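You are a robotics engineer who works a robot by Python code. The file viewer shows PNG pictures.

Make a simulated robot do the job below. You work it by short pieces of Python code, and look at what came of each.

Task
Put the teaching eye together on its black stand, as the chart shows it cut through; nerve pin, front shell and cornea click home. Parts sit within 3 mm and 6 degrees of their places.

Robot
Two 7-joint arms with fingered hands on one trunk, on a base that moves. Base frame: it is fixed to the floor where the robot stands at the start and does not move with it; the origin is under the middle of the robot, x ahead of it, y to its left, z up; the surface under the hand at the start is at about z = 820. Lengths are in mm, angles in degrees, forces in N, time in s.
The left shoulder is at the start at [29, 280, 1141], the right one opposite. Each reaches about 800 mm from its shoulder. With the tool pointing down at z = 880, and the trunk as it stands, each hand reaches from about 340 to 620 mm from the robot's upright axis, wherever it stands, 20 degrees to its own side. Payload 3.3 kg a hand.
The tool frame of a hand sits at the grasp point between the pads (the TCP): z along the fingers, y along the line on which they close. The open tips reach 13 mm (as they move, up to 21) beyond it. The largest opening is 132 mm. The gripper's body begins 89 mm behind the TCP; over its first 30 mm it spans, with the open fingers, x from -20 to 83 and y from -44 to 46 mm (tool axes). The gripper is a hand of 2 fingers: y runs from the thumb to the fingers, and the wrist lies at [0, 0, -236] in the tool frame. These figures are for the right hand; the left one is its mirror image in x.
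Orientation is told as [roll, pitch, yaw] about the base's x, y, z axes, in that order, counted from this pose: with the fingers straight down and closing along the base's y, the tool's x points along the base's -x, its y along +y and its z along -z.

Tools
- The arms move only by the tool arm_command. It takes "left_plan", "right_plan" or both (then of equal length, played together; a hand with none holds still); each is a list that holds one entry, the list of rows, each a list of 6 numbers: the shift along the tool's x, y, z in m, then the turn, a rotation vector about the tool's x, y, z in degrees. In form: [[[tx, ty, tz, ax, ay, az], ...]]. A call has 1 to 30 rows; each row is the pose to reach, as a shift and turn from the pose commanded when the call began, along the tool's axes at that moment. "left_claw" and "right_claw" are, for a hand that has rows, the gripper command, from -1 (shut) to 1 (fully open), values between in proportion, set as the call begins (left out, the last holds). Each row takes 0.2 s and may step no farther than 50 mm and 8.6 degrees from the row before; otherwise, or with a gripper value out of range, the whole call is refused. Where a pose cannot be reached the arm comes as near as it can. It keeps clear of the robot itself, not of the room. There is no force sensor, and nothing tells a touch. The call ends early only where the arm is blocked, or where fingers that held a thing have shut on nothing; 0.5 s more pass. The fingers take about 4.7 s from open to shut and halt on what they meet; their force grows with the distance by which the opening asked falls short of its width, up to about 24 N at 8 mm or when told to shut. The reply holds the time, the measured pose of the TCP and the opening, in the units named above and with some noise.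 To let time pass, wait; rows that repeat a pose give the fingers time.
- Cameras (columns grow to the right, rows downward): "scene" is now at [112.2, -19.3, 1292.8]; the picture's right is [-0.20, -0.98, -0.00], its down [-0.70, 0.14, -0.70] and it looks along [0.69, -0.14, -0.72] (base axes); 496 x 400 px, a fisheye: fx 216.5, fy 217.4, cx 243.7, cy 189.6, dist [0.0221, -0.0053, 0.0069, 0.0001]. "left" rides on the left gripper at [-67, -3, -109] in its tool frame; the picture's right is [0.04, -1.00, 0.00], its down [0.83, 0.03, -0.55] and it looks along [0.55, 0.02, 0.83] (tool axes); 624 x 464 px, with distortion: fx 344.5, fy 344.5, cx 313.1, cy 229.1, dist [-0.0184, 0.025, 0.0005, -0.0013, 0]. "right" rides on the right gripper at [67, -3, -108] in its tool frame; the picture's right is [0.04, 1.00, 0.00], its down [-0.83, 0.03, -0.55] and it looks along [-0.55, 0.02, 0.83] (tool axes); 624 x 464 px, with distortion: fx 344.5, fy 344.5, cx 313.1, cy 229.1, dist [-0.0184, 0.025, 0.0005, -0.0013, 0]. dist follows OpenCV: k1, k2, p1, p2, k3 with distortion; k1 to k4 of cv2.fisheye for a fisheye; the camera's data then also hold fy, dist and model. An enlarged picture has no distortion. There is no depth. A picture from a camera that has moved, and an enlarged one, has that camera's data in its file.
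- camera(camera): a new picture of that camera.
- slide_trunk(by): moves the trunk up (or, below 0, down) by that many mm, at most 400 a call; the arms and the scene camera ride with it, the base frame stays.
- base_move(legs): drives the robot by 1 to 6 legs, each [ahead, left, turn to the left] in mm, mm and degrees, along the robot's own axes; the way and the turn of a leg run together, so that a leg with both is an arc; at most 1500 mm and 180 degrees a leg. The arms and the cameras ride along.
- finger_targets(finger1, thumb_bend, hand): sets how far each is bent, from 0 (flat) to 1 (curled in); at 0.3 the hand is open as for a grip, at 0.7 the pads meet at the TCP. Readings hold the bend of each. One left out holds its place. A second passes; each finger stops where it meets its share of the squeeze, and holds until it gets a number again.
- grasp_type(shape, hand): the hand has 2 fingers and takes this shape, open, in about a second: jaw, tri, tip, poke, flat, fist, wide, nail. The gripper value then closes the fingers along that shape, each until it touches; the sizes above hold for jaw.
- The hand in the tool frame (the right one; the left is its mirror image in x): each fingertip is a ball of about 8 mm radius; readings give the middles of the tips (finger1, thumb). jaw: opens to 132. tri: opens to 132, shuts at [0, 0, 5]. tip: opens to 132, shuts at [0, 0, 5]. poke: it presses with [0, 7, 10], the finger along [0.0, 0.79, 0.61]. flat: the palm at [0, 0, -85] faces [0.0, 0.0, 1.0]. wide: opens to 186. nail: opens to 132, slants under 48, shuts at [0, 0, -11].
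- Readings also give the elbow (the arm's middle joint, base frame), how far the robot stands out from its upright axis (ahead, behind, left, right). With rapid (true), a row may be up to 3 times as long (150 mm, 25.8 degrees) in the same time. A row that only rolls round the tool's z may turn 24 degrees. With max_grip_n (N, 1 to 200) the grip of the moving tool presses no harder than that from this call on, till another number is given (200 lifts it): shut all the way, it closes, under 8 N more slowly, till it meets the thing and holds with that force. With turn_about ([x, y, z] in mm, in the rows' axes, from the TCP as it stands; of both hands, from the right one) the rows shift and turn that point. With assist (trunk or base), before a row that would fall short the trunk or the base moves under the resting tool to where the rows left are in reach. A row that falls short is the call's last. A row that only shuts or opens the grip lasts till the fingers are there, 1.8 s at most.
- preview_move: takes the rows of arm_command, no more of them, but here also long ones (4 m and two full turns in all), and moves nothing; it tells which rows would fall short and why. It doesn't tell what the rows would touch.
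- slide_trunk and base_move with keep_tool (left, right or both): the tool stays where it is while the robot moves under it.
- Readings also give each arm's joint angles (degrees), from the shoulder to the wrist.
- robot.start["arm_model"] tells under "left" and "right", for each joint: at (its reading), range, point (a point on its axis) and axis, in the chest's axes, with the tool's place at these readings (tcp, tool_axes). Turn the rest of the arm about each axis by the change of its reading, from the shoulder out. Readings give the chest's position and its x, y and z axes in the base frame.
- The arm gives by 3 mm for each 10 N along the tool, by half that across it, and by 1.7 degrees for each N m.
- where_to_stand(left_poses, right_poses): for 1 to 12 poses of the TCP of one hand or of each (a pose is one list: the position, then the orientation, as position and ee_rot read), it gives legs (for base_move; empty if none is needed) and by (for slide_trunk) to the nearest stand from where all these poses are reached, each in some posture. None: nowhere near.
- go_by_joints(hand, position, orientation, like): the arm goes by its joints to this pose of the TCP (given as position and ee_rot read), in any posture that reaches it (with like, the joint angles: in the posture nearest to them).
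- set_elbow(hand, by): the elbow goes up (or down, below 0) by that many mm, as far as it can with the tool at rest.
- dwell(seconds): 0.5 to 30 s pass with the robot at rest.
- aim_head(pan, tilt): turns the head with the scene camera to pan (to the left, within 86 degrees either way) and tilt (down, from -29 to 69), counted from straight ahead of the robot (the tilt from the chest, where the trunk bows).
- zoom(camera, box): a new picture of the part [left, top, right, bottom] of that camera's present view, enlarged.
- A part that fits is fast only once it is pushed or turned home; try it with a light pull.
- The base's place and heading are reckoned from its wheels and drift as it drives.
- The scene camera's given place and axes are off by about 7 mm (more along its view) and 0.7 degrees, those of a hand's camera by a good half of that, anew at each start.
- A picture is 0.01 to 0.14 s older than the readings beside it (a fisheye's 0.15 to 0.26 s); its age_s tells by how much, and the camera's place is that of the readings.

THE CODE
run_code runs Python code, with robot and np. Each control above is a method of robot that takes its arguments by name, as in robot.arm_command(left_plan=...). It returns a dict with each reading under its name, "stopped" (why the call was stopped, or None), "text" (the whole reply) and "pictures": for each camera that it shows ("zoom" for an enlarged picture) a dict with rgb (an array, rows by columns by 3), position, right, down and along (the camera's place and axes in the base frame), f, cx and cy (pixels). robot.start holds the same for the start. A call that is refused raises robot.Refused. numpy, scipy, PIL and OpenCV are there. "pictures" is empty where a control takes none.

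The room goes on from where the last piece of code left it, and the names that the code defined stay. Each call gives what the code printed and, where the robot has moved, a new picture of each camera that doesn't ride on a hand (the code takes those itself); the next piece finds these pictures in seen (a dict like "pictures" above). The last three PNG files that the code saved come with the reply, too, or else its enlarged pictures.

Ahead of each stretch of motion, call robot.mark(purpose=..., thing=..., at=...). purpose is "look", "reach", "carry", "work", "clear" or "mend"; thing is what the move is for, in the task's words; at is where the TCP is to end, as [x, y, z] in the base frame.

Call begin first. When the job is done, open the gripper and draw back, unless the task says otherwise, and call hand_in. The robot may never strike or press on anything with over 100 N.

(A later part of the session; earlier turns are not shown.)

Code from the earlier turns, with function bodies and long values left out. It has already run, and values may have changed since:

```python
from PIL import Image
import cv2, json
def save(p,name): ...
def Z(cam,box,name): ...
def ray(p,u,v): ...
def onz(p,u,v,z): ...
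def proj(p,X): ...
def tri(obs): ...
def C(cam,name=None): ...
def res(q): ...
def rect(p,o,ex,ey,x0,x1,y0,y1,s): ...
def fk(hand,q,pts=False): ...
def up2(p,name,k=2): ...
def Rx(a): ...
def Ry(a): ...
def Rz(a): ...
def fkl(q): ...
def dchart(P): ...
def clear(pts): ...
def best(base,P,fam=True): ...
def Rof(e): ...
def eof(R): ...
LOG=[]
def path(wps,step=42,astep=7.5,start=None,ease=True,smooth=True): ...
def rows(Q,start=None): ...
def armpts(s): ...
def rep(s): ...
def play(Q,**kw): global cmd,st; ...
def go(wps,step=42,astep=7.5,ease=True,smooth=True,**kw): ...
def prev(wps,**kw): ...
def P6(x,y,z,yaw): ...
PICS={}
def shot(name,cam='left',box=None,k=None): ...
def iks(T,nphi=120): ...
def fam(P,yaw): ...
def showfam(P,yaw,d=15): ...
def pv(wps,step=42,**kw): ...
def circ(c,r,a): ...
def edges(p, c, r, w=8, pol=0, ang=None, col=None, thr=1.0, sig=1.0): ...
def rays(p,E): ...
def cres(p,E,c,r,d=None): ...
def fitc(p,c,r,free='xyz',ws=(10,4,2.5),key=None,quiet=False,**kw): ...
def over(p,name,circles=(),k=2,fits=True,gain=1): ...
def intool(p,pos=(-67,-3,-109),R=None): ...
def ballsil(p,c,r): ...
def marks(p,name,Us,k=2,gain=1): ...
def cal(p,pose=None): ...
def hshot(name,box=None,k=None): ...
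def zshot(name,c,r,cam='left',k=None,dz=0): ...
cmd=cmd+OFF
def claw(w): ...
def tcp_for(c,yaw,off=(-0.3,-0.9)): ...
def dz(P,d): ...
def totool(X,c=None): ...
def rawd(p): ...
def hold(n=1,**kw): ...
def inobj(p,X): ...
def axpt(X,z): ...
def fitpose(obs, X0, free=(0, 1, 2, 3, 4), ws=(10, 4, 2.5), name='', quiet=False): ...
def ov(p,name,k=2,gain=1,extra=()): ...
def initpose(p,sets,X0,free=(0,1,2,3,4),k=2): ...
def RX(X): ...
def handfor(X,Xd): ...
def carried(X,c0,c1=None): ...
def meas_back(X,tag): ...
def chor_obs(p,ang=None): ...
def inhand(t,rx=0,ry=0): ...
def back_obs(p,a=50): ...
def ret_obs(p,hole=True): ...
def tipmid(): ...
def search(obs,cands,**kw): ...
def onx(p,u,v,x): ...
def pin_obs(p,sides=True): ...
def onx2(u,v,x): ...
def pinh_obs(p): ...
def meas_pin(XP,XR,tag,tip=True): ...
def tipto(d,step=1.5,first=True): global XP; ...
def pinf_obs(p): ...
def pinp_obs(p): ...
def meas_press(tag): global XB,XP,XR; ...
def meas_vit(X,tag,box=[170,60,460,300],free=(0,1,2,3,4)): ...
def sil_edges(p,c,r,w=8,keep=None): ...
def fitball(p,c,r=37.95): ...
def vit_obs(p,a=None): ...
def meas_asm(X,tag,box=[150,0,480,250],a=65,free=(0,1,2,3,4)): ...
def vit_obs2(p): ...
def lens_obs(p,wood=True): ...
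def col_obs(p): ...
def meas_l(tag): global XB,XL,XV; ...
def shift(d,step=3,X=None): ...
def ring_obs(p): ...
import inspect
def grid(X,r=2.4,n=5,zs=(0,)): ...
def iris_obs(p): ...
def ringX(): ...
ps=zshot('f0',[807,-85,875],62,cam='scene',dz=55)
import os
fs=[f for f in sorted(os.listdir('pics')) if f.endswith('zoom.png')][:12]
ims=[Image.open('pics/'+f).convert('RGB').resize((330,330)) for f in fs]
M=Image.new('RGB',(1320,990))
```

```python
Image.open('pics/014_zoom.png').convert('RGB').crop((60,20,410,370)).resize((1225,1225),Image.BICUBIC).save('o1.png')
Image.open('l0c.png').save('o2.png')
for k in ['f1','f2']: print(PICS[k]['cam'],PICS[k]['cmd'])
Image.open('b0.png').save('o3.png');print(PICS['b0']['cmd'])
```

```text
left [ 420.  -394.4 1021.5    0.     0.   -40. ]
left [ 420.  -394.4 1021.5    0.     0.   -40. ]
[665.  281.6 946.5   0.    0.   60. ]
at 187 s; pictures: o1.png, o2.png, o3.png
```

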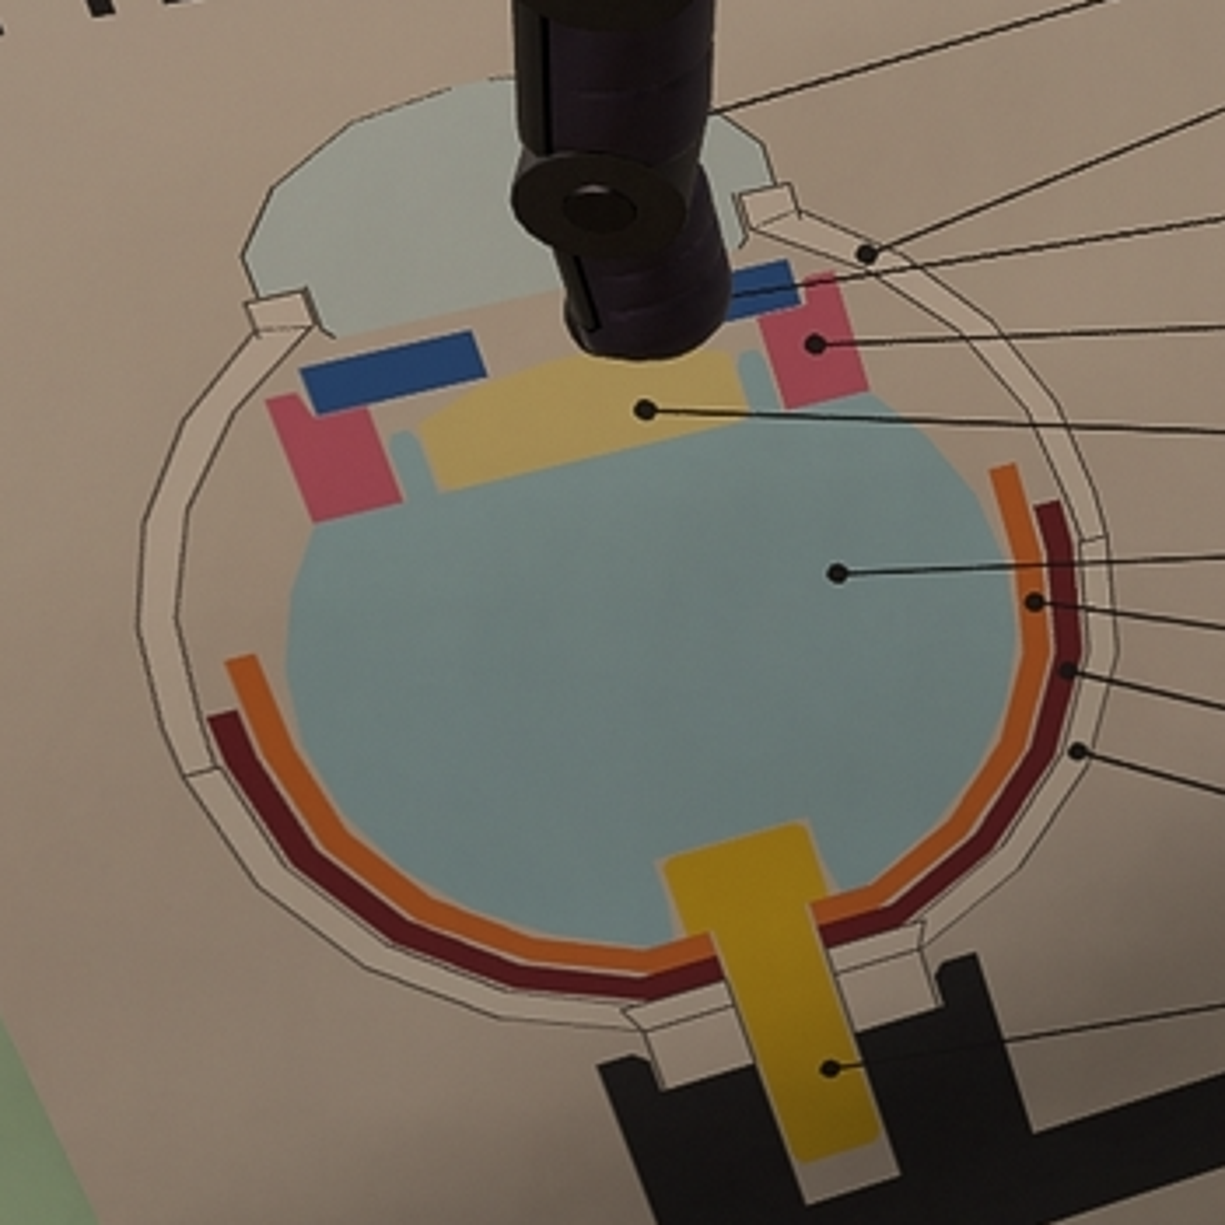

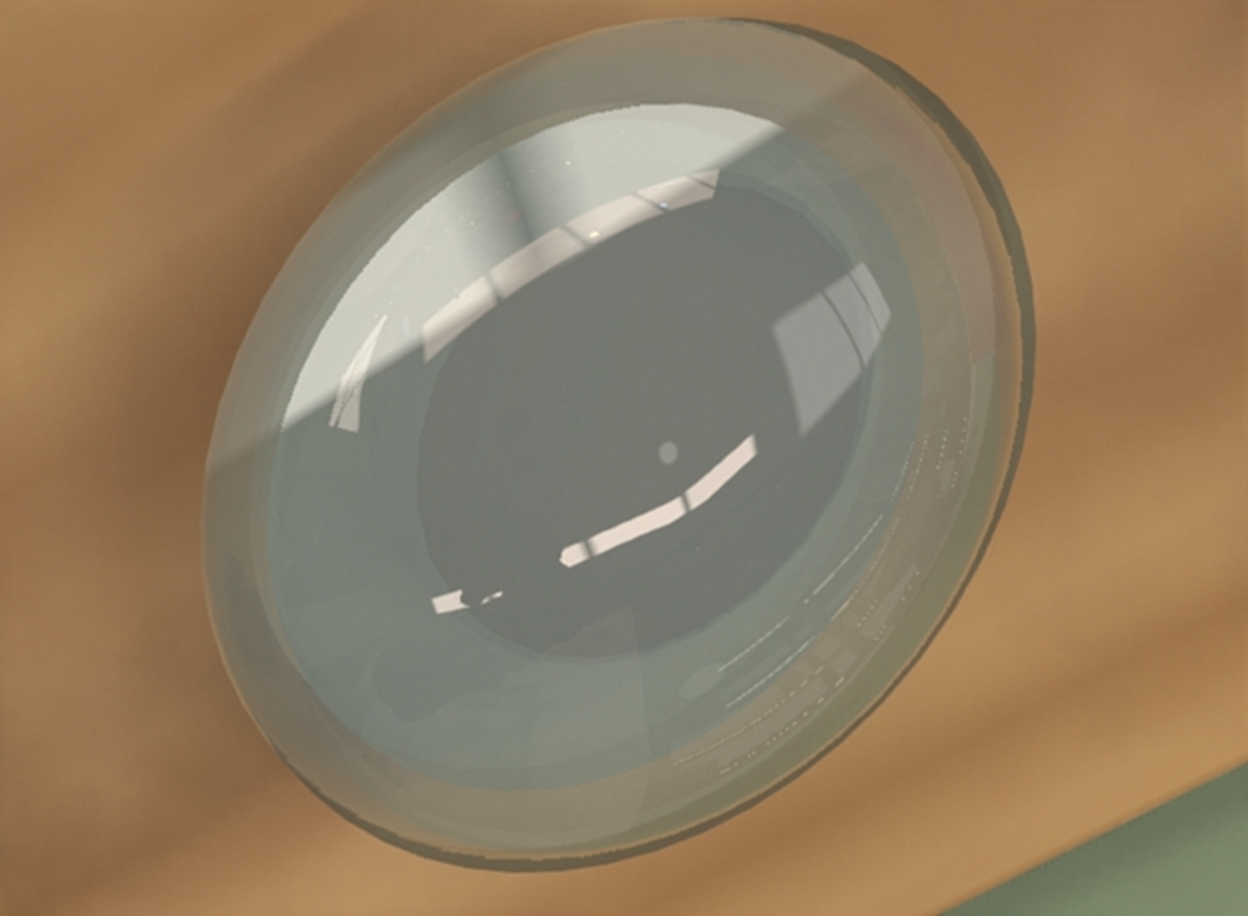

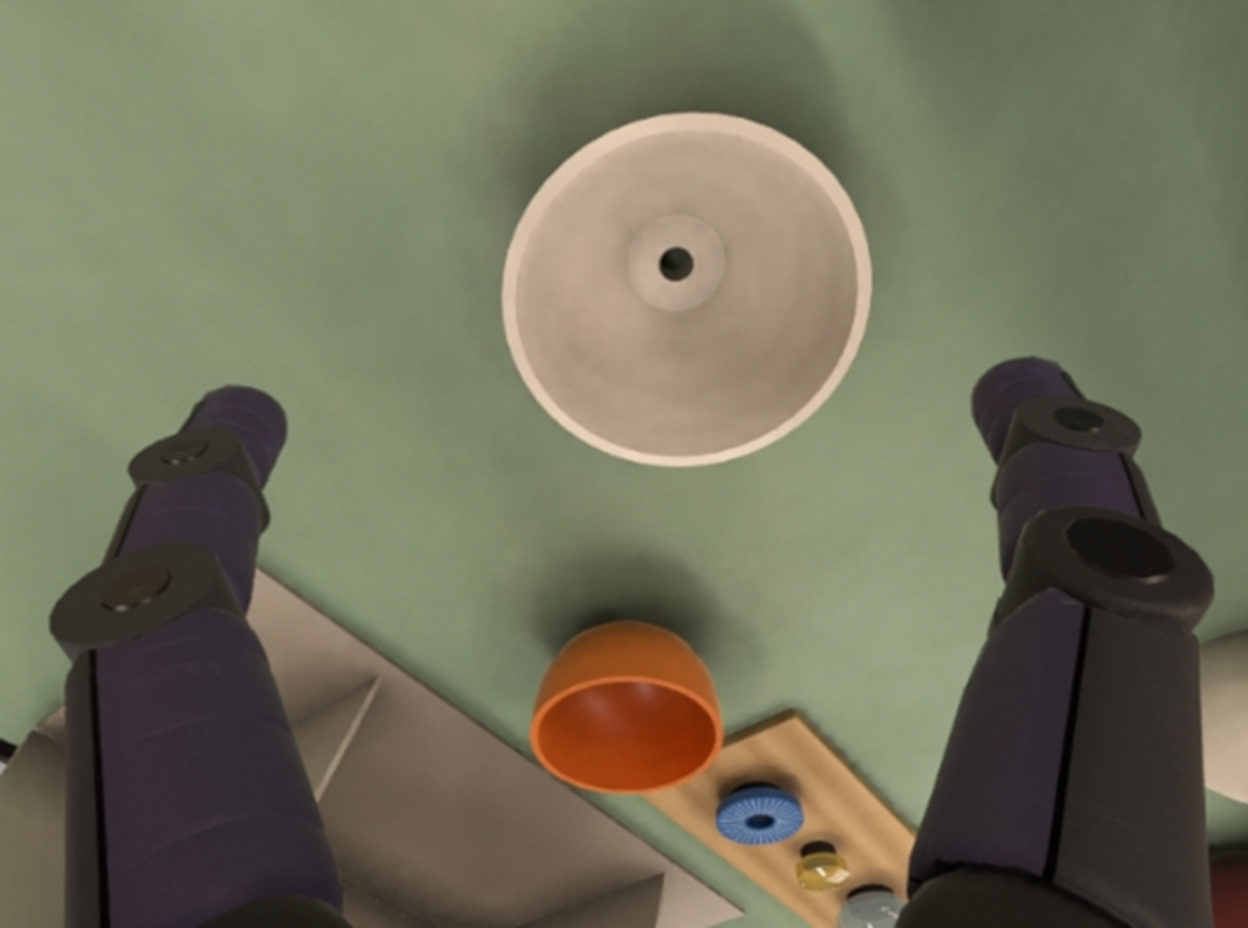

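```python
for c,s in LOG[2:30]:
    print(np.round(c[:3]), s['time_s'],s['left_finger_gap'],s['left_fingertips'])
for yaw in(-15,-8,0):
    print(yaw,pv([P6(420,-398,978,-35),P6(570,-310,965,-26),P6(740,-160,935,yaw),P6(806,-86,905,yaw),P6(806,-86,834,yaw)]))
```

```text
[676. 269. 881.] 19.3 110.2 [[0.1, 62.6, 6.9], [-0.5, -64.8, 5.3]]
[679. 267. 878.] 20.2 112.0 [[-0.1, 64.9, 3.9], [-0.5, -64.8, 5.3]]
[679. 267. 878.] 21.9 91.6 [[-0.4, 53.5, 5.6], [0.9, -54.9, 4.5]]
[679. 267. 896.] 23.2 90.4 [[-0.4, 53.5, 5.6], [-0.1, -54.0, 4.7]]
[ 394. -406.  934.] 29.7 62.3 [[-0.4, 36.8, 3.8], [0.2, -41.6, 4.5]]
[ 396. -403.  876.] 31.4 62.3 [[-0.6, 37.5, 4.1], [0.2, -41.6, 4.5]]
[ 396. -404.  863.] 32.9 62.2 [[-0.6, 37.5, 4.1], [0.2, -41.6, 4.5]]
[ 396. -404.  863.] 34.6 131.5 [[0.1, 74.9, 4.7], [0.2, -75.4, 3.6]]
[ 395. -406.  960.] 36.5 132.1 [[-0.1, 74.4, 5.9], [-0.3, -74.0, 5.1]]
[ 785. -267.  908.] 39.4 111.9 [[0.2, 64.2, 5.2], [-0.1, -64.9, 4.6]]
[ 783. -276.  873.] 41.8 111.9 [[0.2, 64.2, 5.2], [-0.1, -64.9, 4.6]]
[ 785. -275.  871.] 42.2 111.9 [[0.2, 64.2, 5.2], [-0.1, -64.9, 4.6]]
[ 785. -275.  871.] 44.7 79.4 [[0.5, 43.4, 4.8], [-0.2, -58.8, 3.9]]
[ 781. -275.  896.] 46.2 78.7 [[0.5, 43.4, 4.8], [-0.2, -58.8, 3.9]]
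[ 400. -402.  974.] 50.5 78.6 [[0.5, 43.4, 4.8], [-0.2, -58.8, 3.9]]
[ 399. -400.  933.] 52.6 78.6 [[0.5, 43.4, 4.8], [-0.2, -58.8, 3.9]]
[ 399. -400.  922.] 53.7 78.7 [[0.3, 44.2, 4.8], [-0.2, -58.8, 3.9]]
[ 397. -404.  962.] 55.7 112.8 [[-0.4, 63.9, 5.4], [-0.3, -65.0, 5.5]]
[559. 110. 908.] 60.3 102.2 [[-0.8, 58.9, 5.8], [0.3, -59.8, 5.0]]
[557. 109. 875.] 62.3 102.2 [[-0.8, 58.9, 5.8], [0.3, -59.8, 5.0]]
[558. 109. 875.] 63.2 91.1 [[-1.1, 51.7, 5.0], [0.0, -56.6, 5.0]]
[558. 109. 875.] 64.8 72.8 [[0.5, 38.9, 4.9], [-0.6, -54.2, 5.1]]
[561. 109. 903.] 66.1 72.8 [[0.5, 38.9, 4.9], [-0.8, -54.1, 3.7]]
[ 398. -400.  982.] 72.8 72.8 [[0.5, 38.9, 4.9], [-0.8, -54.1, 3.7]]
[ 398. -401.  939.] 74.1 72.8 [[0.5, 38.9, 4.9], [-0.8, -54.1, 3.7]]
[ 398. -401.  931.] 75.2 72.8 [[0.5, 38.9, 4.9], [-0.8, -54.1, 3.7]]
[ 398. -401.  931.] 76.4 102.1 [[0.2, 58.9, 6.4], [-0.1, -60.3, 4.7]]
[ 398. -403.  965.] 77.5 102.2 [[0.2, 58.9, 6.4], [-0.1, -60.3, 4.7]]
-15 ok
-8 ok
0 ok
at 187 s; pictures: scene
```

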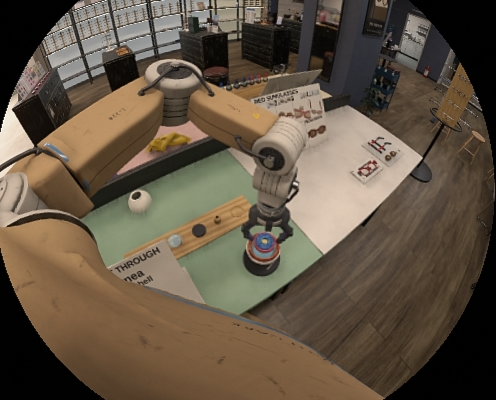

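```python
for k in ['b1z','b2z','b3z','c0z']:
    p=PICS[k];print(k,p['cmd'],p['st']['time_s'],p['st']['left_finger_gap'],p['rgb'].shape)
M=Image.new('RGB',(1248,930))
for i,k in enumerate(['b1z','b2z','b3z','c0z']):M.paste(Image.fromarray(PICS[k]['rgb']),(i%2*624,i//2*464))
M.save('o1.png')
for c,s in LOG[48:80]:
    print(np.round(c[:3]), s['time_s'],s['left_finger_gap'],s['left_fingertips'])
```

```text
b1z [676.25 268.64 881.     0.     0.    60.  ] 19.3 110.2 (458, 624, 3)
b2z [678.63 267.38 877.5    0.     0.    60.  ] 21.9 91.6 (458, 624, 3)
b3z [678.63 267.38 895.5    0.     0.    60.  ] 23.2 90.4 (458, 624, 3)
c0z [ 394.44 -406.41  934.5     0.      0.    -35.  ] 29.7 62.3 (458, 624, 3)
[ 593. -421.  902.] 112.2 47.2 [[0.0, 31.1, 5.0], [0.1, -32.2, 4.3]]
[ 593. -421.  901.] 113.3 40.6 [[-0.5, 30.1, 5.3], [0.5, -27.0, 4.6]]
[ 593. -421.  903.] 114.2 40.6 [[-0.5, 30.1, 5.3], [0.4, -26.2, 4.4]]
[ 593. -421.  903.] 116.6 45.4 [[0.0, 30.2, 4.7], [-0.4, -31.8, 5.1]]
[ 593. -421.  905.] 117.3 45.1 [[0.0, 30.2, 4.7], [0.5, -30.8, 4.7]]
[ 593. -421.  905.] 118.2 38.0 [[-0.1, 27.2, 5.3], [0.3, -27.8, 4.7]]
[ 593. -421.  903.] 118.8 39.2 [[-0.3, 27.4, 5.0], [0.3, -27.8, 4.7]]
[ 593. -421.  903.] 120.2 34.3 [[0.3, 24.7, 4.9], [0.0, -23.5, 4.3]]
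[ 593. -421.  910.] 121.7 27.6 [[-0.1, 19.0, 4.0], [0.8, -19.1, 3.0]]
[ 593. -421.  903.] 124.0 88.2 [[0.3, 51.9, 4.8], [0.3, -53.1, 5.1]]
[ 594. -421.  871.] 125.6 88.2 [[-0.2, 53.0, 5.5], [0.3, -53.1, 5.1]]
[ 593. -419.  870.] 127.0 71.9 [[0.1, 43.4, 5.2], [0.6, -45.1, 4.6]]
[ 593. -419.  882.] 128.5 70.2 [[-0.2, 42.0, 4.9], [0.6, -45.1, 4.6]]
[ 396. -406.  978.] 132.9 70.0 [[-0.2, 42.0, 4.9], [0.6, -45.1, 4.6]]
[ 395. -406.  947.] 134.2 70.0 [[-0.2, 42.0, 4.9], [0.6, -45.1, 4.6]]
[ 395. -406.  937.] 135.6 70.0 [[-0.2, 42.0, 4.9], [0.6, -45.1, 4.6]]
[ 395. -406.  937.] 136.7 87.3 [[0.2, 54.0, 6.0], [-0.2, -54.1, 5.3]]
[ 395. -406.  975.] 137.9 87.6 [[0.2, 54.0, 6.0], [-0.2, -54.1, 5.3]]
[ 565. -104.  882.] 141.9 43.6 [[-0.3, 29.4, 5.0], [0.5, -31.3, 5.3]]
[ 566. -107.  848.] 143.6 43.6 [[-0.3, 29.4, 5.0], [0.5, -31.3, 5.3]]
[ 566. -107.  848.] 145.0 28.6 [[-0.2, 21.0, 4.8], [-0.1, -22.0, 3.6]]
[ 569. -107.  870.] 146.4 28.6 [[-0.2, 21.0, 4.8], [-0.1, -22.0, 3.6]]
[ 395. -406.  975.] 151.0 28.6 [[-0.2, 21.0, 4.8], [-0.1, -22.0, 3.6]]
[ 395. -406.  960.] 152.1 28.6 [[-0.2, 21.0, 4.8], [-0.1, -22.0, 3.6]]
[ 394. -407.  956.] 153.5 28.6 [[-0.2, 21.0, 4.8], [-0.1, -22.0, 3.6]]
[ 394. -407.  956.] 154.5 43.8 [[0.4, 28.8, 5.4], [-0.8, -30.1, 4.7]]
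[ 395. -406.  978.] 155.4 43.9 [[0.3, 30.0, 5.6], [-0.8, -30.1, 4.7]]
[ 578. -267.  886.] 158.8 70.3 [[0.1, 43.4, 5.1], [0.1, -43.9, 4.5]]
[ 581. -266.  852.] 160.7 70.3 [[0.1, 43.4, 5.1], [0.1, -43.9, 4.5]]
[ 581. -266.  852.] 162.0 52.2 [[-0.3, 33.9, 5.3], [0.0, -34.1, 4.3]]
[ 581. -266.  874.] 163.4 52.2 [[-0.3, 33.9, 5.3], [0.0, -34.1, 4.3]]
[ 394. -406.  972.] 166.8 52.2 [[-0.3, 33.9, 5.3], [0.0, -34.1, 4.3]]
at 187 s; pictures: o1.png
```

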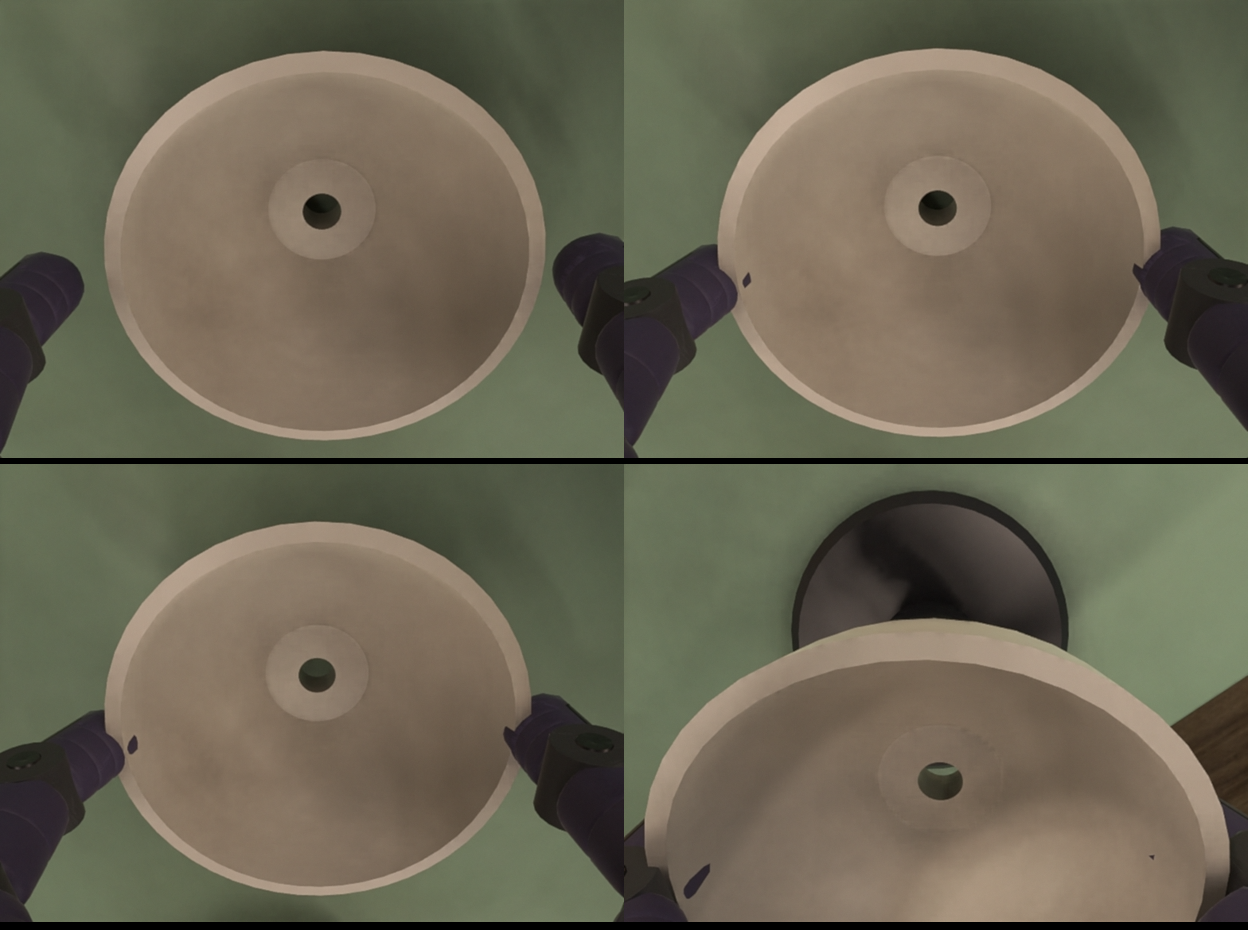

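```python
E={'b1z':[(325,51),(105,245),(545,245),(325,440),(170,112),(480,113)],'b2z':[(314,48),(94,245),(536,238),(314,437),(160,110)],'b3z':[(318,57),(105,245),(530,236),(318,431),(167,118)]}
for k in E:
    p=PICS[k];cal(p)
    X=initpose(p,[(0,50,E[k])],np.r_[p['cmd'][:3],0,0],free=(0,1,2),k=1)
    X=fitpose([(p,0,50,dict(col=[-1,0,0],ang=[(-60,60),(120,240)]))],X,name='b')
    print(k,totool(X,p['cmd']))
for k in ['v14z','v15z','v16z','v17z','v18z']:print(k,PICS[k]['st']['time_s'],PICS[k]['cmd'])
M=Image.new('RGB',(1248,930))
for i,k in enumerate(['v14z','v15z','v16z','v18z']):M.paste(Image.fromarray(PICS[k]['rgb']),(i%2*624,i//2*464))
M.save('o1.png')
```

```text
b [679.61 266.99 877.19   0.2   -0.02] ['80: 0.00/0.02']
b1z [-0.26 -3.73  3.81]
b [680.52 266.88 876.68   0.35   0.4 ] ['80: -0.01/0.03']
b2z [-0.51 -1.89  0.82]
b [680.2  267.07 894.72   0.39   0.38] ['80: -0.00/0.03']
b3z [-0.52 -1.51  0.78]
v14z 127.0 [ 593.15 -419.44  870.1     0.      0.    -42.  ]
v15z 128.5 [ 593.15 -419.44  882.1     0.      0.    -42.  ]
v16z 132.9 [ 395.7  -406.03  978.      0.      0.    -35.  ]
v17z 134.2 [ 395.46 -405.63  946.51   -0.26    0.59  -35.  ]
v18z 135.6 [ 394.65 -405.65  937.43   -0.26    0.59  -35.  ]
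at 187 s; pictures: o1.png
```

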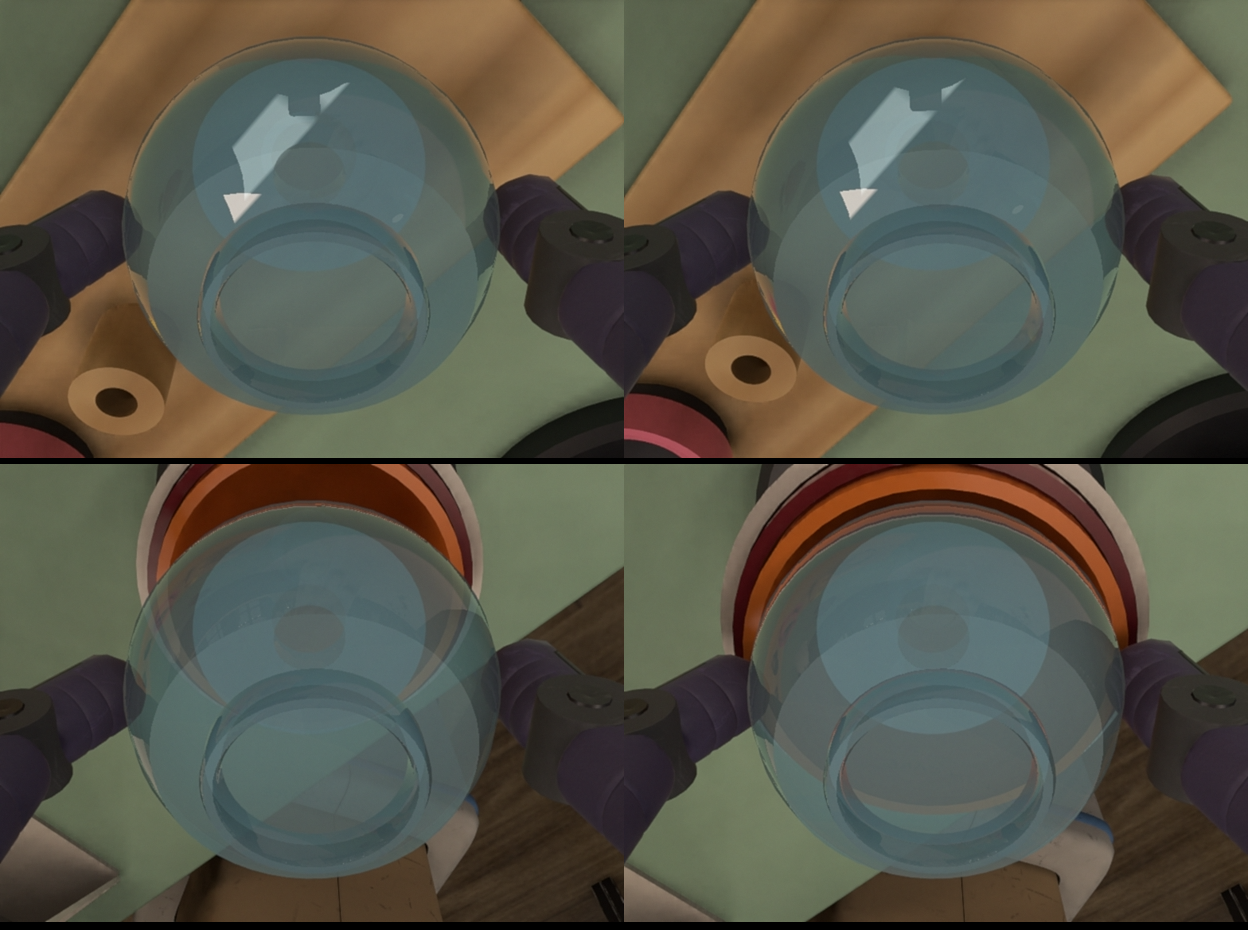

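```python
A=onz(ps,0,231,820);B=onz(ps,495,30,820);n=np.cross(B-A,[0,0,1]);n/=np.linalg.norm(n)
for u in [(0,125),(320,2),(0,60),(0,25)]:
    o,d=ray(ps,u[0]/2,u[1]/2);print(o+d*((A-o)@n)/(d@n))
print((onz(ps,443/2,400/2,871)-A)@n)
p=shot('s1','scene',[40,110,280,300]);Image.fromarray(cv2.resize(p['rgb'],None,fx=2,fy=2,interpolation=cv2.INTER_CUBIC)).save('o1.png')
```

```text
[900.92 -17.89 908.3 ]
[906.81 -83.43 908.93]
[901.59 -25.35 924.06]
[901.94 -29.3  932.39]
89.17269140858578
at 187 s; pictures: o1.png
```

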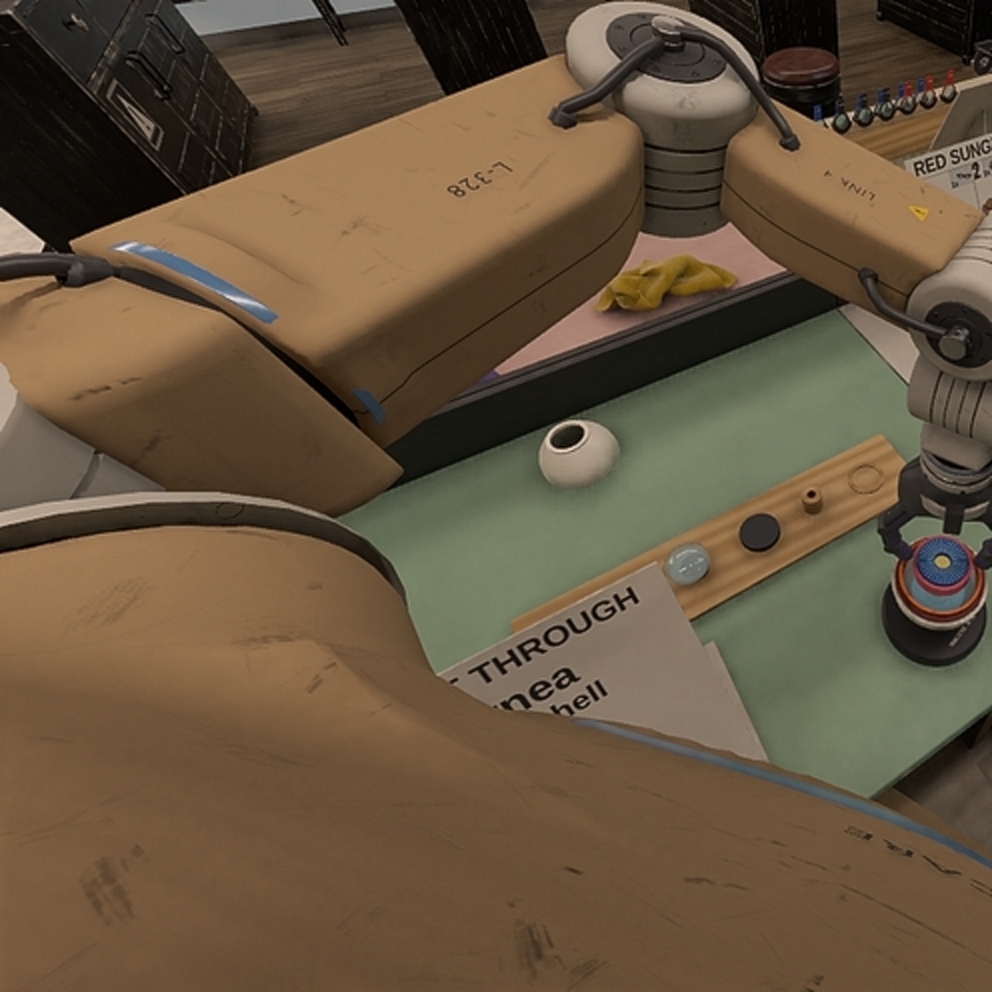

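```python
YF=-20
G=tcp_for([809,-84,897],YF,off=(0.3,-1.1))
wps=[dz(cmd,14),P6(440,-385,984,-33),P6(585,-290,968,-28),P6(750,-138,930,-21),G]
print(pv(wps+[dz(G,-63)]))
robot.mark(purpose='reach',thing='front shell',at=[809.,-83.,835.])
go(wps,step=40,left_claw=claw(114))
p=hshot('f3');Image.fromarray(cv2.resize(p['rgb'],None,fx=2,fy=2,interpolation=cv2.INTER_CUBIC)).save('o2.png')
pf=zshot('f3z',[809,-84,871],58,dz=52);Image.fromarray(cv2.resize(pf['rgb'],None,fx=2,fy=2,interpolation=cv2.INTER_CUBIC)).save('o1.png')
```

```text
ok
t 191.6 stop None pos [812.0, -83.9, 895.6] [0.0, 0.0, -20.2] d [ 2.34 -0.83 -1.4   0.    0.   -0.2 ] 
  gap 113.6 [0.36, 0.36] [[-0.3, 65.4, 5.8], [0.1, -66.5, 4.7]] q [83.5, 68.7, -126.5, 58.1, -50.7, 18.7, -145.6] elb [643.5, -8.1, 1307.2] chest [111.3, -181.8, 1341.2] clr 185
   ["left joints allow a turn about the tool's z of: [30.0, -350.0]"]
at 192 s; pictures: scene, o2.png, o1.png
```

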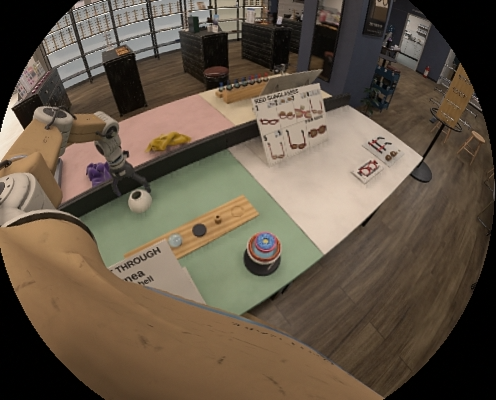

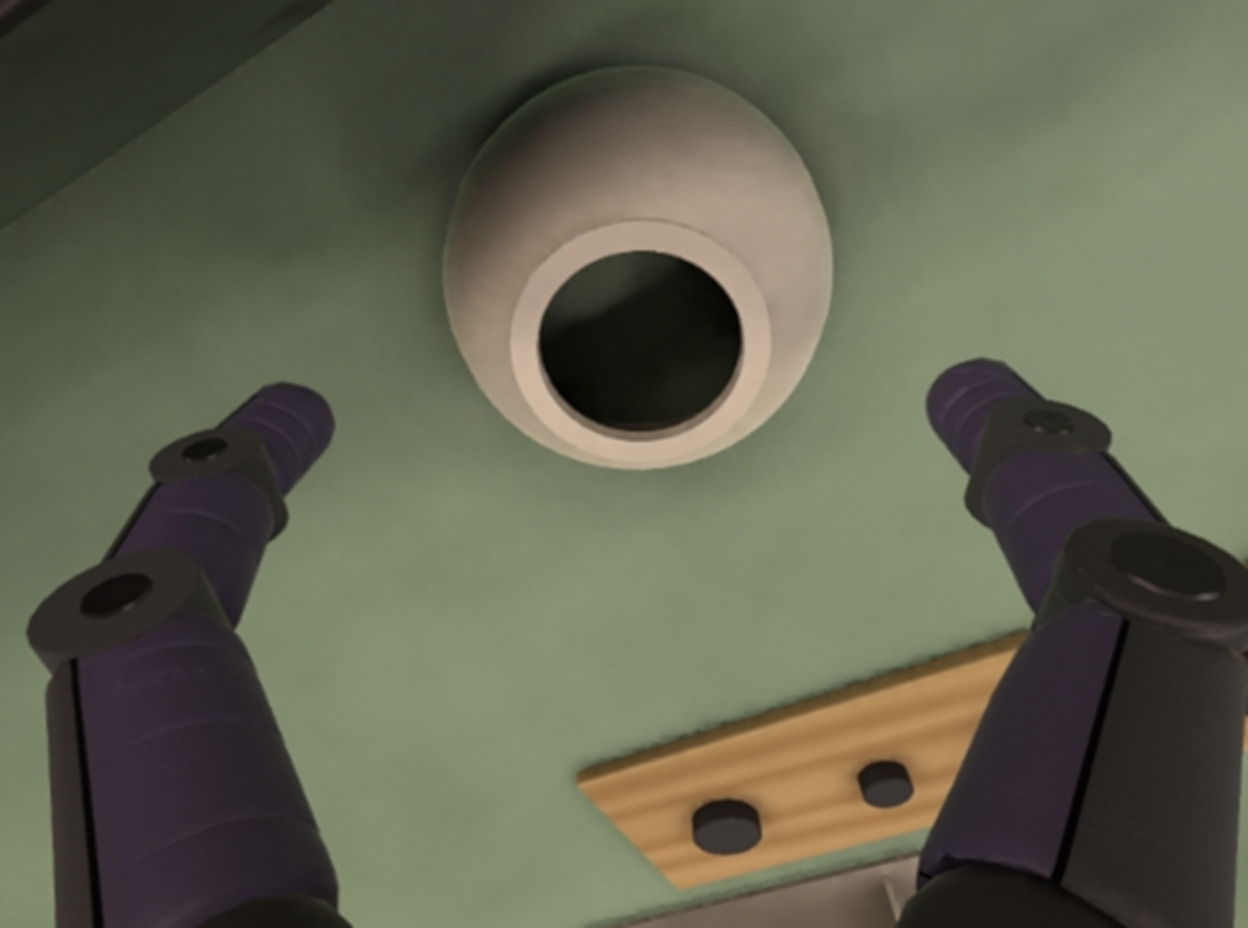

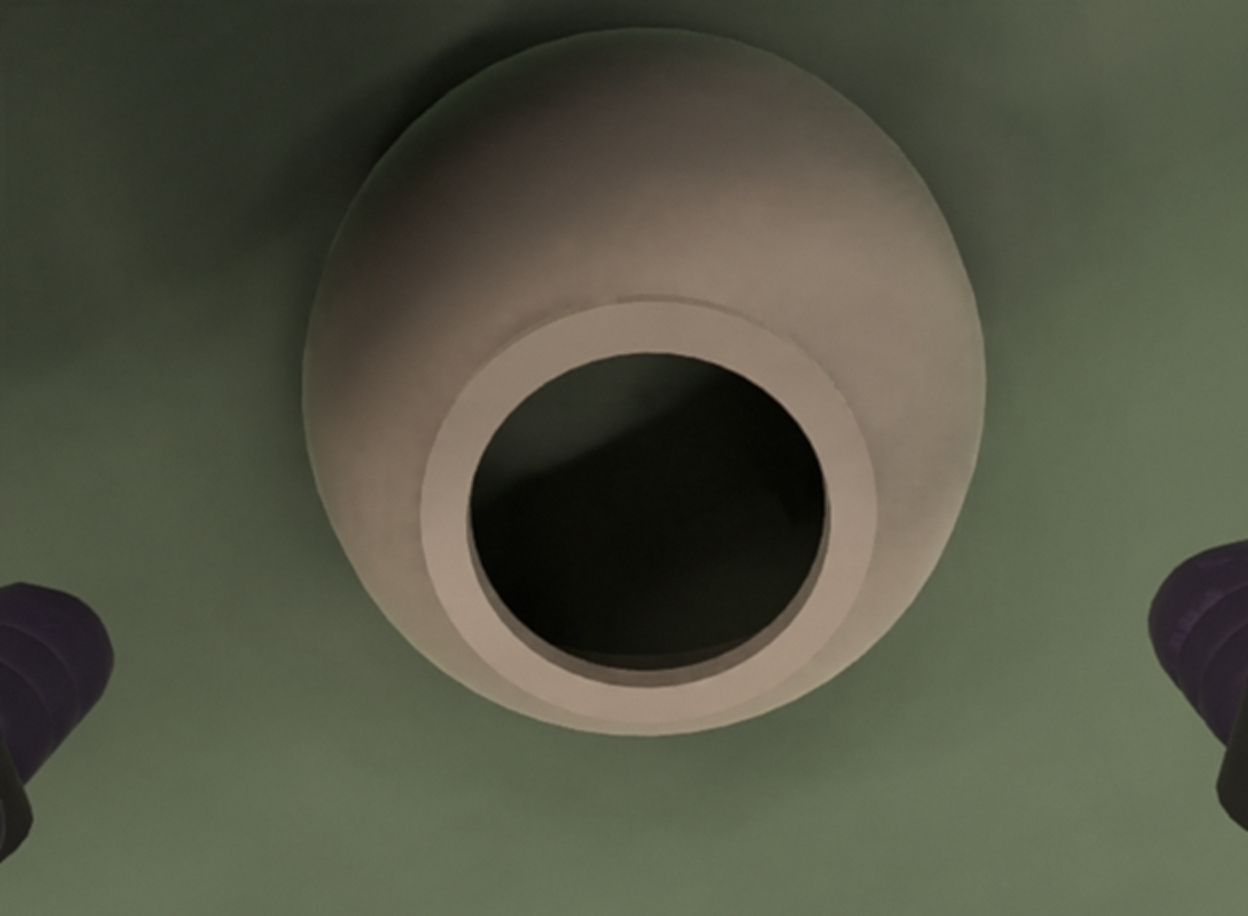

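```python
hole=[(650,352),(467,510),(831,510),(650,687),(520,397),(780,397)]
rim=[(640,27),(400,135),(890,140),(500,62),(780,57)]
XF=initpose(pf,[(51,22,hole),(0,50,rim)],[809,-84,820,0,0],free=(0,1,2));print(XF)
xr=fitc(pf,XF[:3],50,free='xyz',ang=[(-55,55)],key='rim',thr=0.3)
for z in (869,870,871,872,873):
    xh=fitc(pf,[XF[0],XF[1],z],22,free='xyr',pol=1,key='hole',ws=(6,3,2.5))
    xo=fitc(pf,xh[:3],27.4,free='r',pol=-1,ang=[(-120,20)],key='outer',thr=0.3,ws=(5,3,2.5))
```

```text
[812.3  -88.69 820.42   0.     0.  ]
f3z rim [812.57 -88.48 824.35  50.  ] n 37/37 rms 0.07
f3z hole [812.49 -88.66 869.    21.16] n 63/77 rms 0.13
f3z outer [812.49 -88.66 869.    27.46] n 13/17 rms 0.09
f3z hole [812.92 -88.82 870.    21.01] n 63/76 rms 0.13
f3z outer [812.92 -88.82 870.    27.26] n 13/17 rms 0.09
f3z hole [812.05 -88.53 871.    22.03] n 86/88 rms 0.05
f3z outer [812.05 -88.53 871.    27.61] n 43/45 rms 0.06
f3z hole [812.48 -88.69 872.    21.87] n 86/88 rms 0.05
f3z outer [812.48 -88.69 872.    27.41] n 43/45 rms 0.06
f3z hole [812.92 -88.85 873.    21.71] n 86/88 rms 0.05
f3z outer [812.92 -88.85 873.    27.2 ] n 43/45 rms 0.06
at 192 s; pictures: none, as the robot has not moved
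```

```python
XF=np.array([812.3,-88.6,821,0,0.])
G=tcp_for([XF[0],XF[1],840],YF,off=(0.2,-1.6))
go([dz(G,38),G],step=14,left_claw=claw(110))
pf2=hshot('f4z',box=[130,70,500,342]);Image.fromarray(cv2.resize(pf2['rgb'],None,fx=2,fy=2,interpolation=cv2.INTER_CUBIC)).save('o1.png')
p=hshot('f4');Image.fromarray(cv2.resize(p['rgb'],None,fx=2,fy=2,interpolation=cv2.INTER_CUBIC)).save('o2.png')
```

```text
t 193.3 stop None pos [814.6, -87.9, 838.8] [0.0, 0.1, -20.2] d [ 1.56 -0.74 -1.2   0.    0.1  -0.2 ] 
  gap 108.0 [0.37, 0.38] [[-0.4, 63.2, 5.9], [-0.2, -63.7, 5.0]] q [68.6, 59.5, -125.6, 44.1, -39.5, 26.3, -141.7] elb [639.3, -45.5, 1264.8] chest [111.4, -182.0, 1341.2] clr 165
   ["left joints allow a turn about the tool's z of: [40.0, -350.0]"]
at 193 s; pictures: scene, o1.png, o2.png
```

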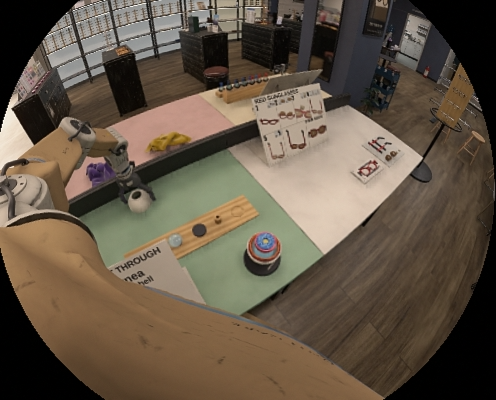

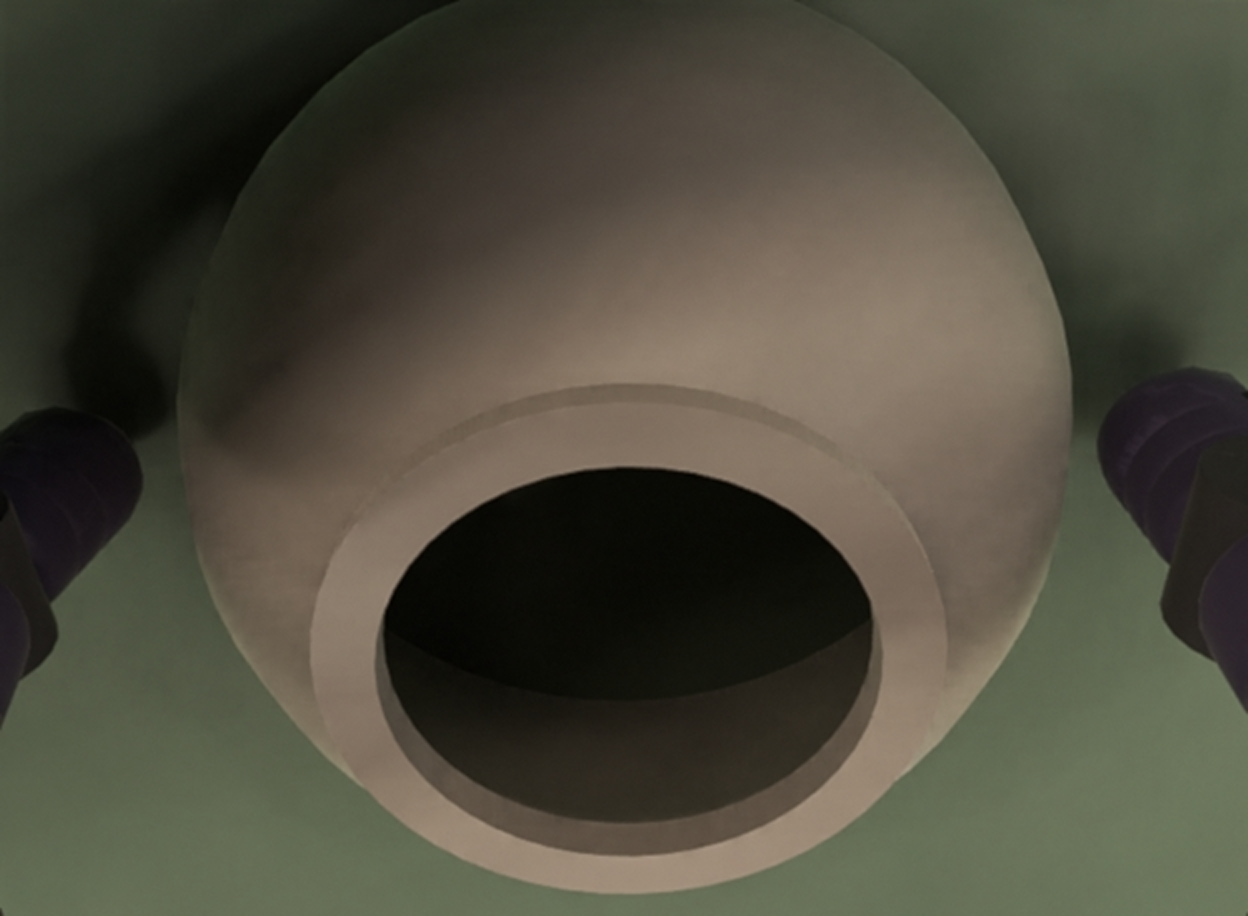

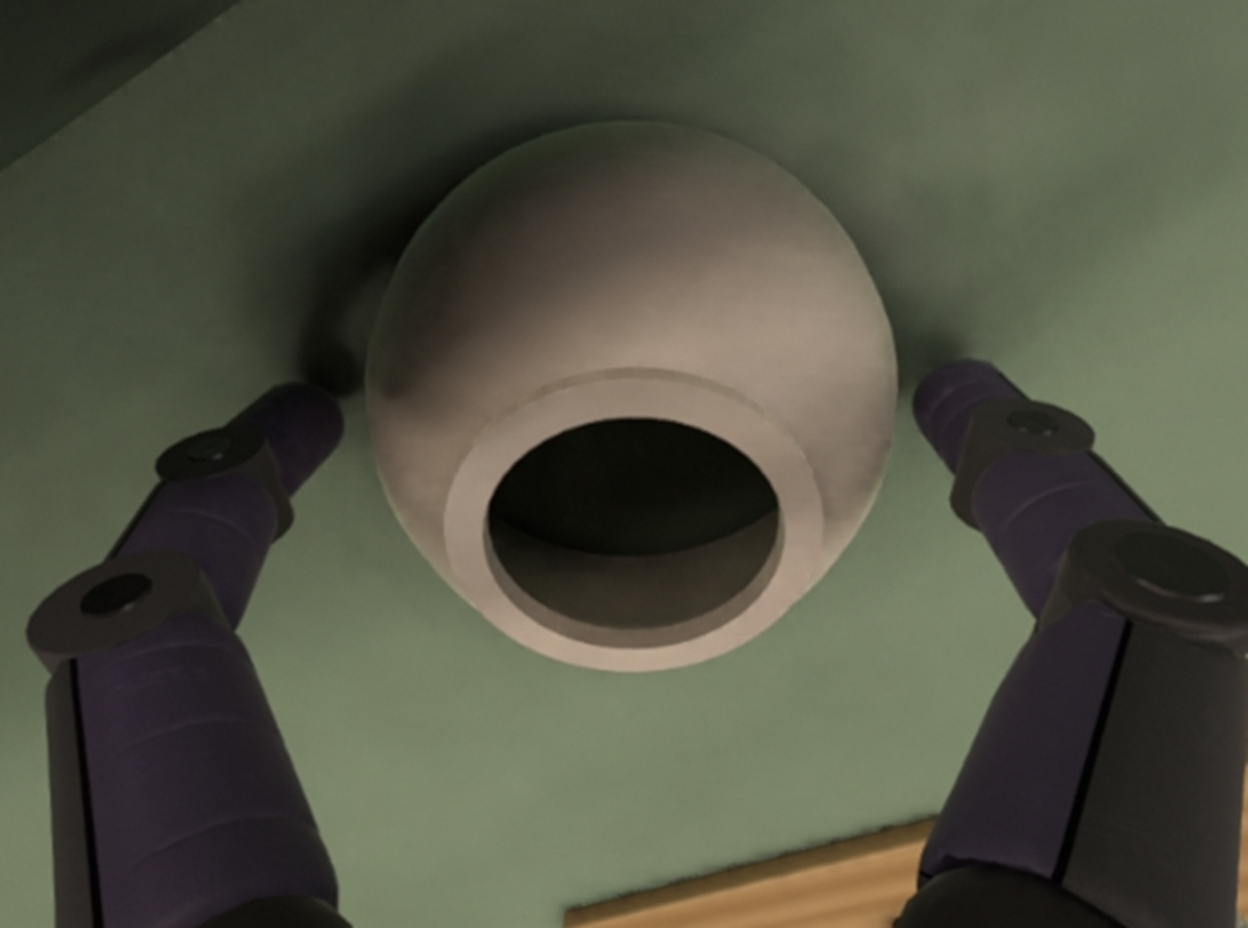

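```python
FB=[115,48,515,342]
pf2=hshot('f4y',box=FB)
def front_obs(p,H=51,rh=22,ro=27.6): return [(p,H,rh,dict(pol=1,ang=[(-60,60),(110,250)])),(p,H,ro,dict(col=[-1,0.5,0],ang=[(135,225)])),(p,0,50,dict(ang=[(-45,45)],thr=0.3))]
for rh in (21.6,21.8,22):
  for H in (50,51,52):
    X1=fitpose(front_obs(pf,H,rh,rh*27.6/22),[812.3,-88.6,871.2-H+(22-rh)*6,0,0],name='front',quiet=True,ws=(5,3,2.5))
    X2=search(front_obs(pf2,H,rh,rh*27.6/22),grid(X1,r=1.6,zs=(-1,0,1)),name='front',quiet=True,ws=(5,3,2.5))
    print(rh,H,X1,X2)
ov(pf2,'o1.png',gain=1.6)
```

```text
21.6 50 [812.5  -88.45 823.01   0.49   0.56] [812.62 -89.18 822.16   0.45   0.37]
21.6 51 [812.46 -88.44 821.99   0.49   0.58] [812.53 -89.14 821.11   0.47   0.42]
21.6 52 [812.42 -88.42 820.97   0.5    0.61] [812.45 -89.1  820.06   0.49   0.47]
21.8 50 [812.47 -88.45 822.16   0.33   0.13] [812.61 -89.18 821.82   0.31   0.02]
21.8 51 [812.43 -88.43 821.14   0.34   0.16] [812.52 -89.13 820.76   0.33   0.07]
21.8 52 [812.39 -88.41 820.11   0.35   0.2 ] [812.44 -89.1  819.7    0.35   0.13]
22 50 [812.45 -88.44 821.33   0.18  -0.3 ] [812.6  -89.17 821.47   0.17  -0.33]
22 51 [812.41 -88.42 820.3    0.19  -0.26] [812.51 -89.13 820.41   0.2   -0.27]
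22 52 [812.36 -88.41 819.26   0.2   -0.21] [812.41 -89.09 819.35   0.21  -0.21]
at 193 s; pictures: o1.png
```

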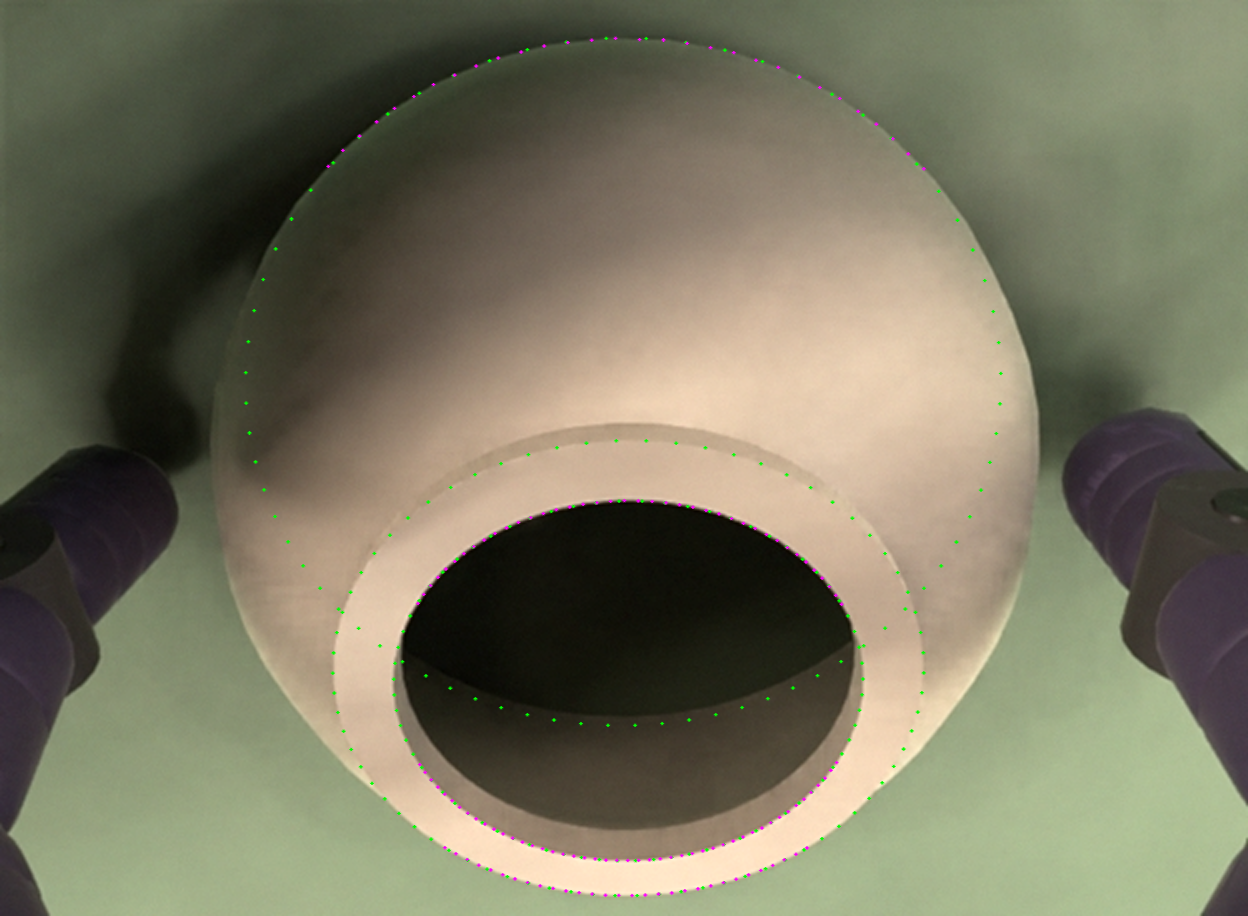

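```python
XF=fitpose(front_obs(pf2),[812.51,-89.13,820.41,0.2,-0.27],name='front',ws=(4,2.5))
po=inobj(pf2,XF)
for r in (46,46.5,47):
    print(r,fitc(po,[0,0,0],r,free='z',pol=1,ang=[(150,210)],thr=0.2,ws=(8,4,2.5),quiet=True))
print(fitc(po,[0,0,47.5],22,free='z',pol=1,ang=[(130,230)],thr=0.2,ws=(8,4,2.5),quiet=True))
print(fitc(po,[0,0,47.5],27.6,free='z',pol=1,ang=[(-30,30)],thr=0.2,ws=(5,3,2.5),quiet=True))
for z in (15,18,21):print(fitc(po,[0,0,z],48.5,free='r',ang=[(60,85),(-85,-60)],thr=0.2,ws=(8,4,2.5),quiet=True))
print(totool(XF))
```

```text
front [812.51 -89.13 820.41   0.2   -0.27] ['87: 0.00/0.01', '30: -0.01/0.02', '30: 0.00/0.02']
46 [ 0.    0.    1.53 46.  ]
46.5 [ 0.    0.    0.96 46.5 ]
47 [ 0.    0.    0.38 47.  ]
[ 0.    0.   46.72 22.  ]
[ 0.    0.   47.86 27.6 ]
[ 0.    0.   15.   49.33]
[ 0.    0.   18.   48.63]
[ 0.    0.   21.   47.77]
[-0.18 -2.03 19.59]
at 193 s; pictures: none, as the robot has not moved
```

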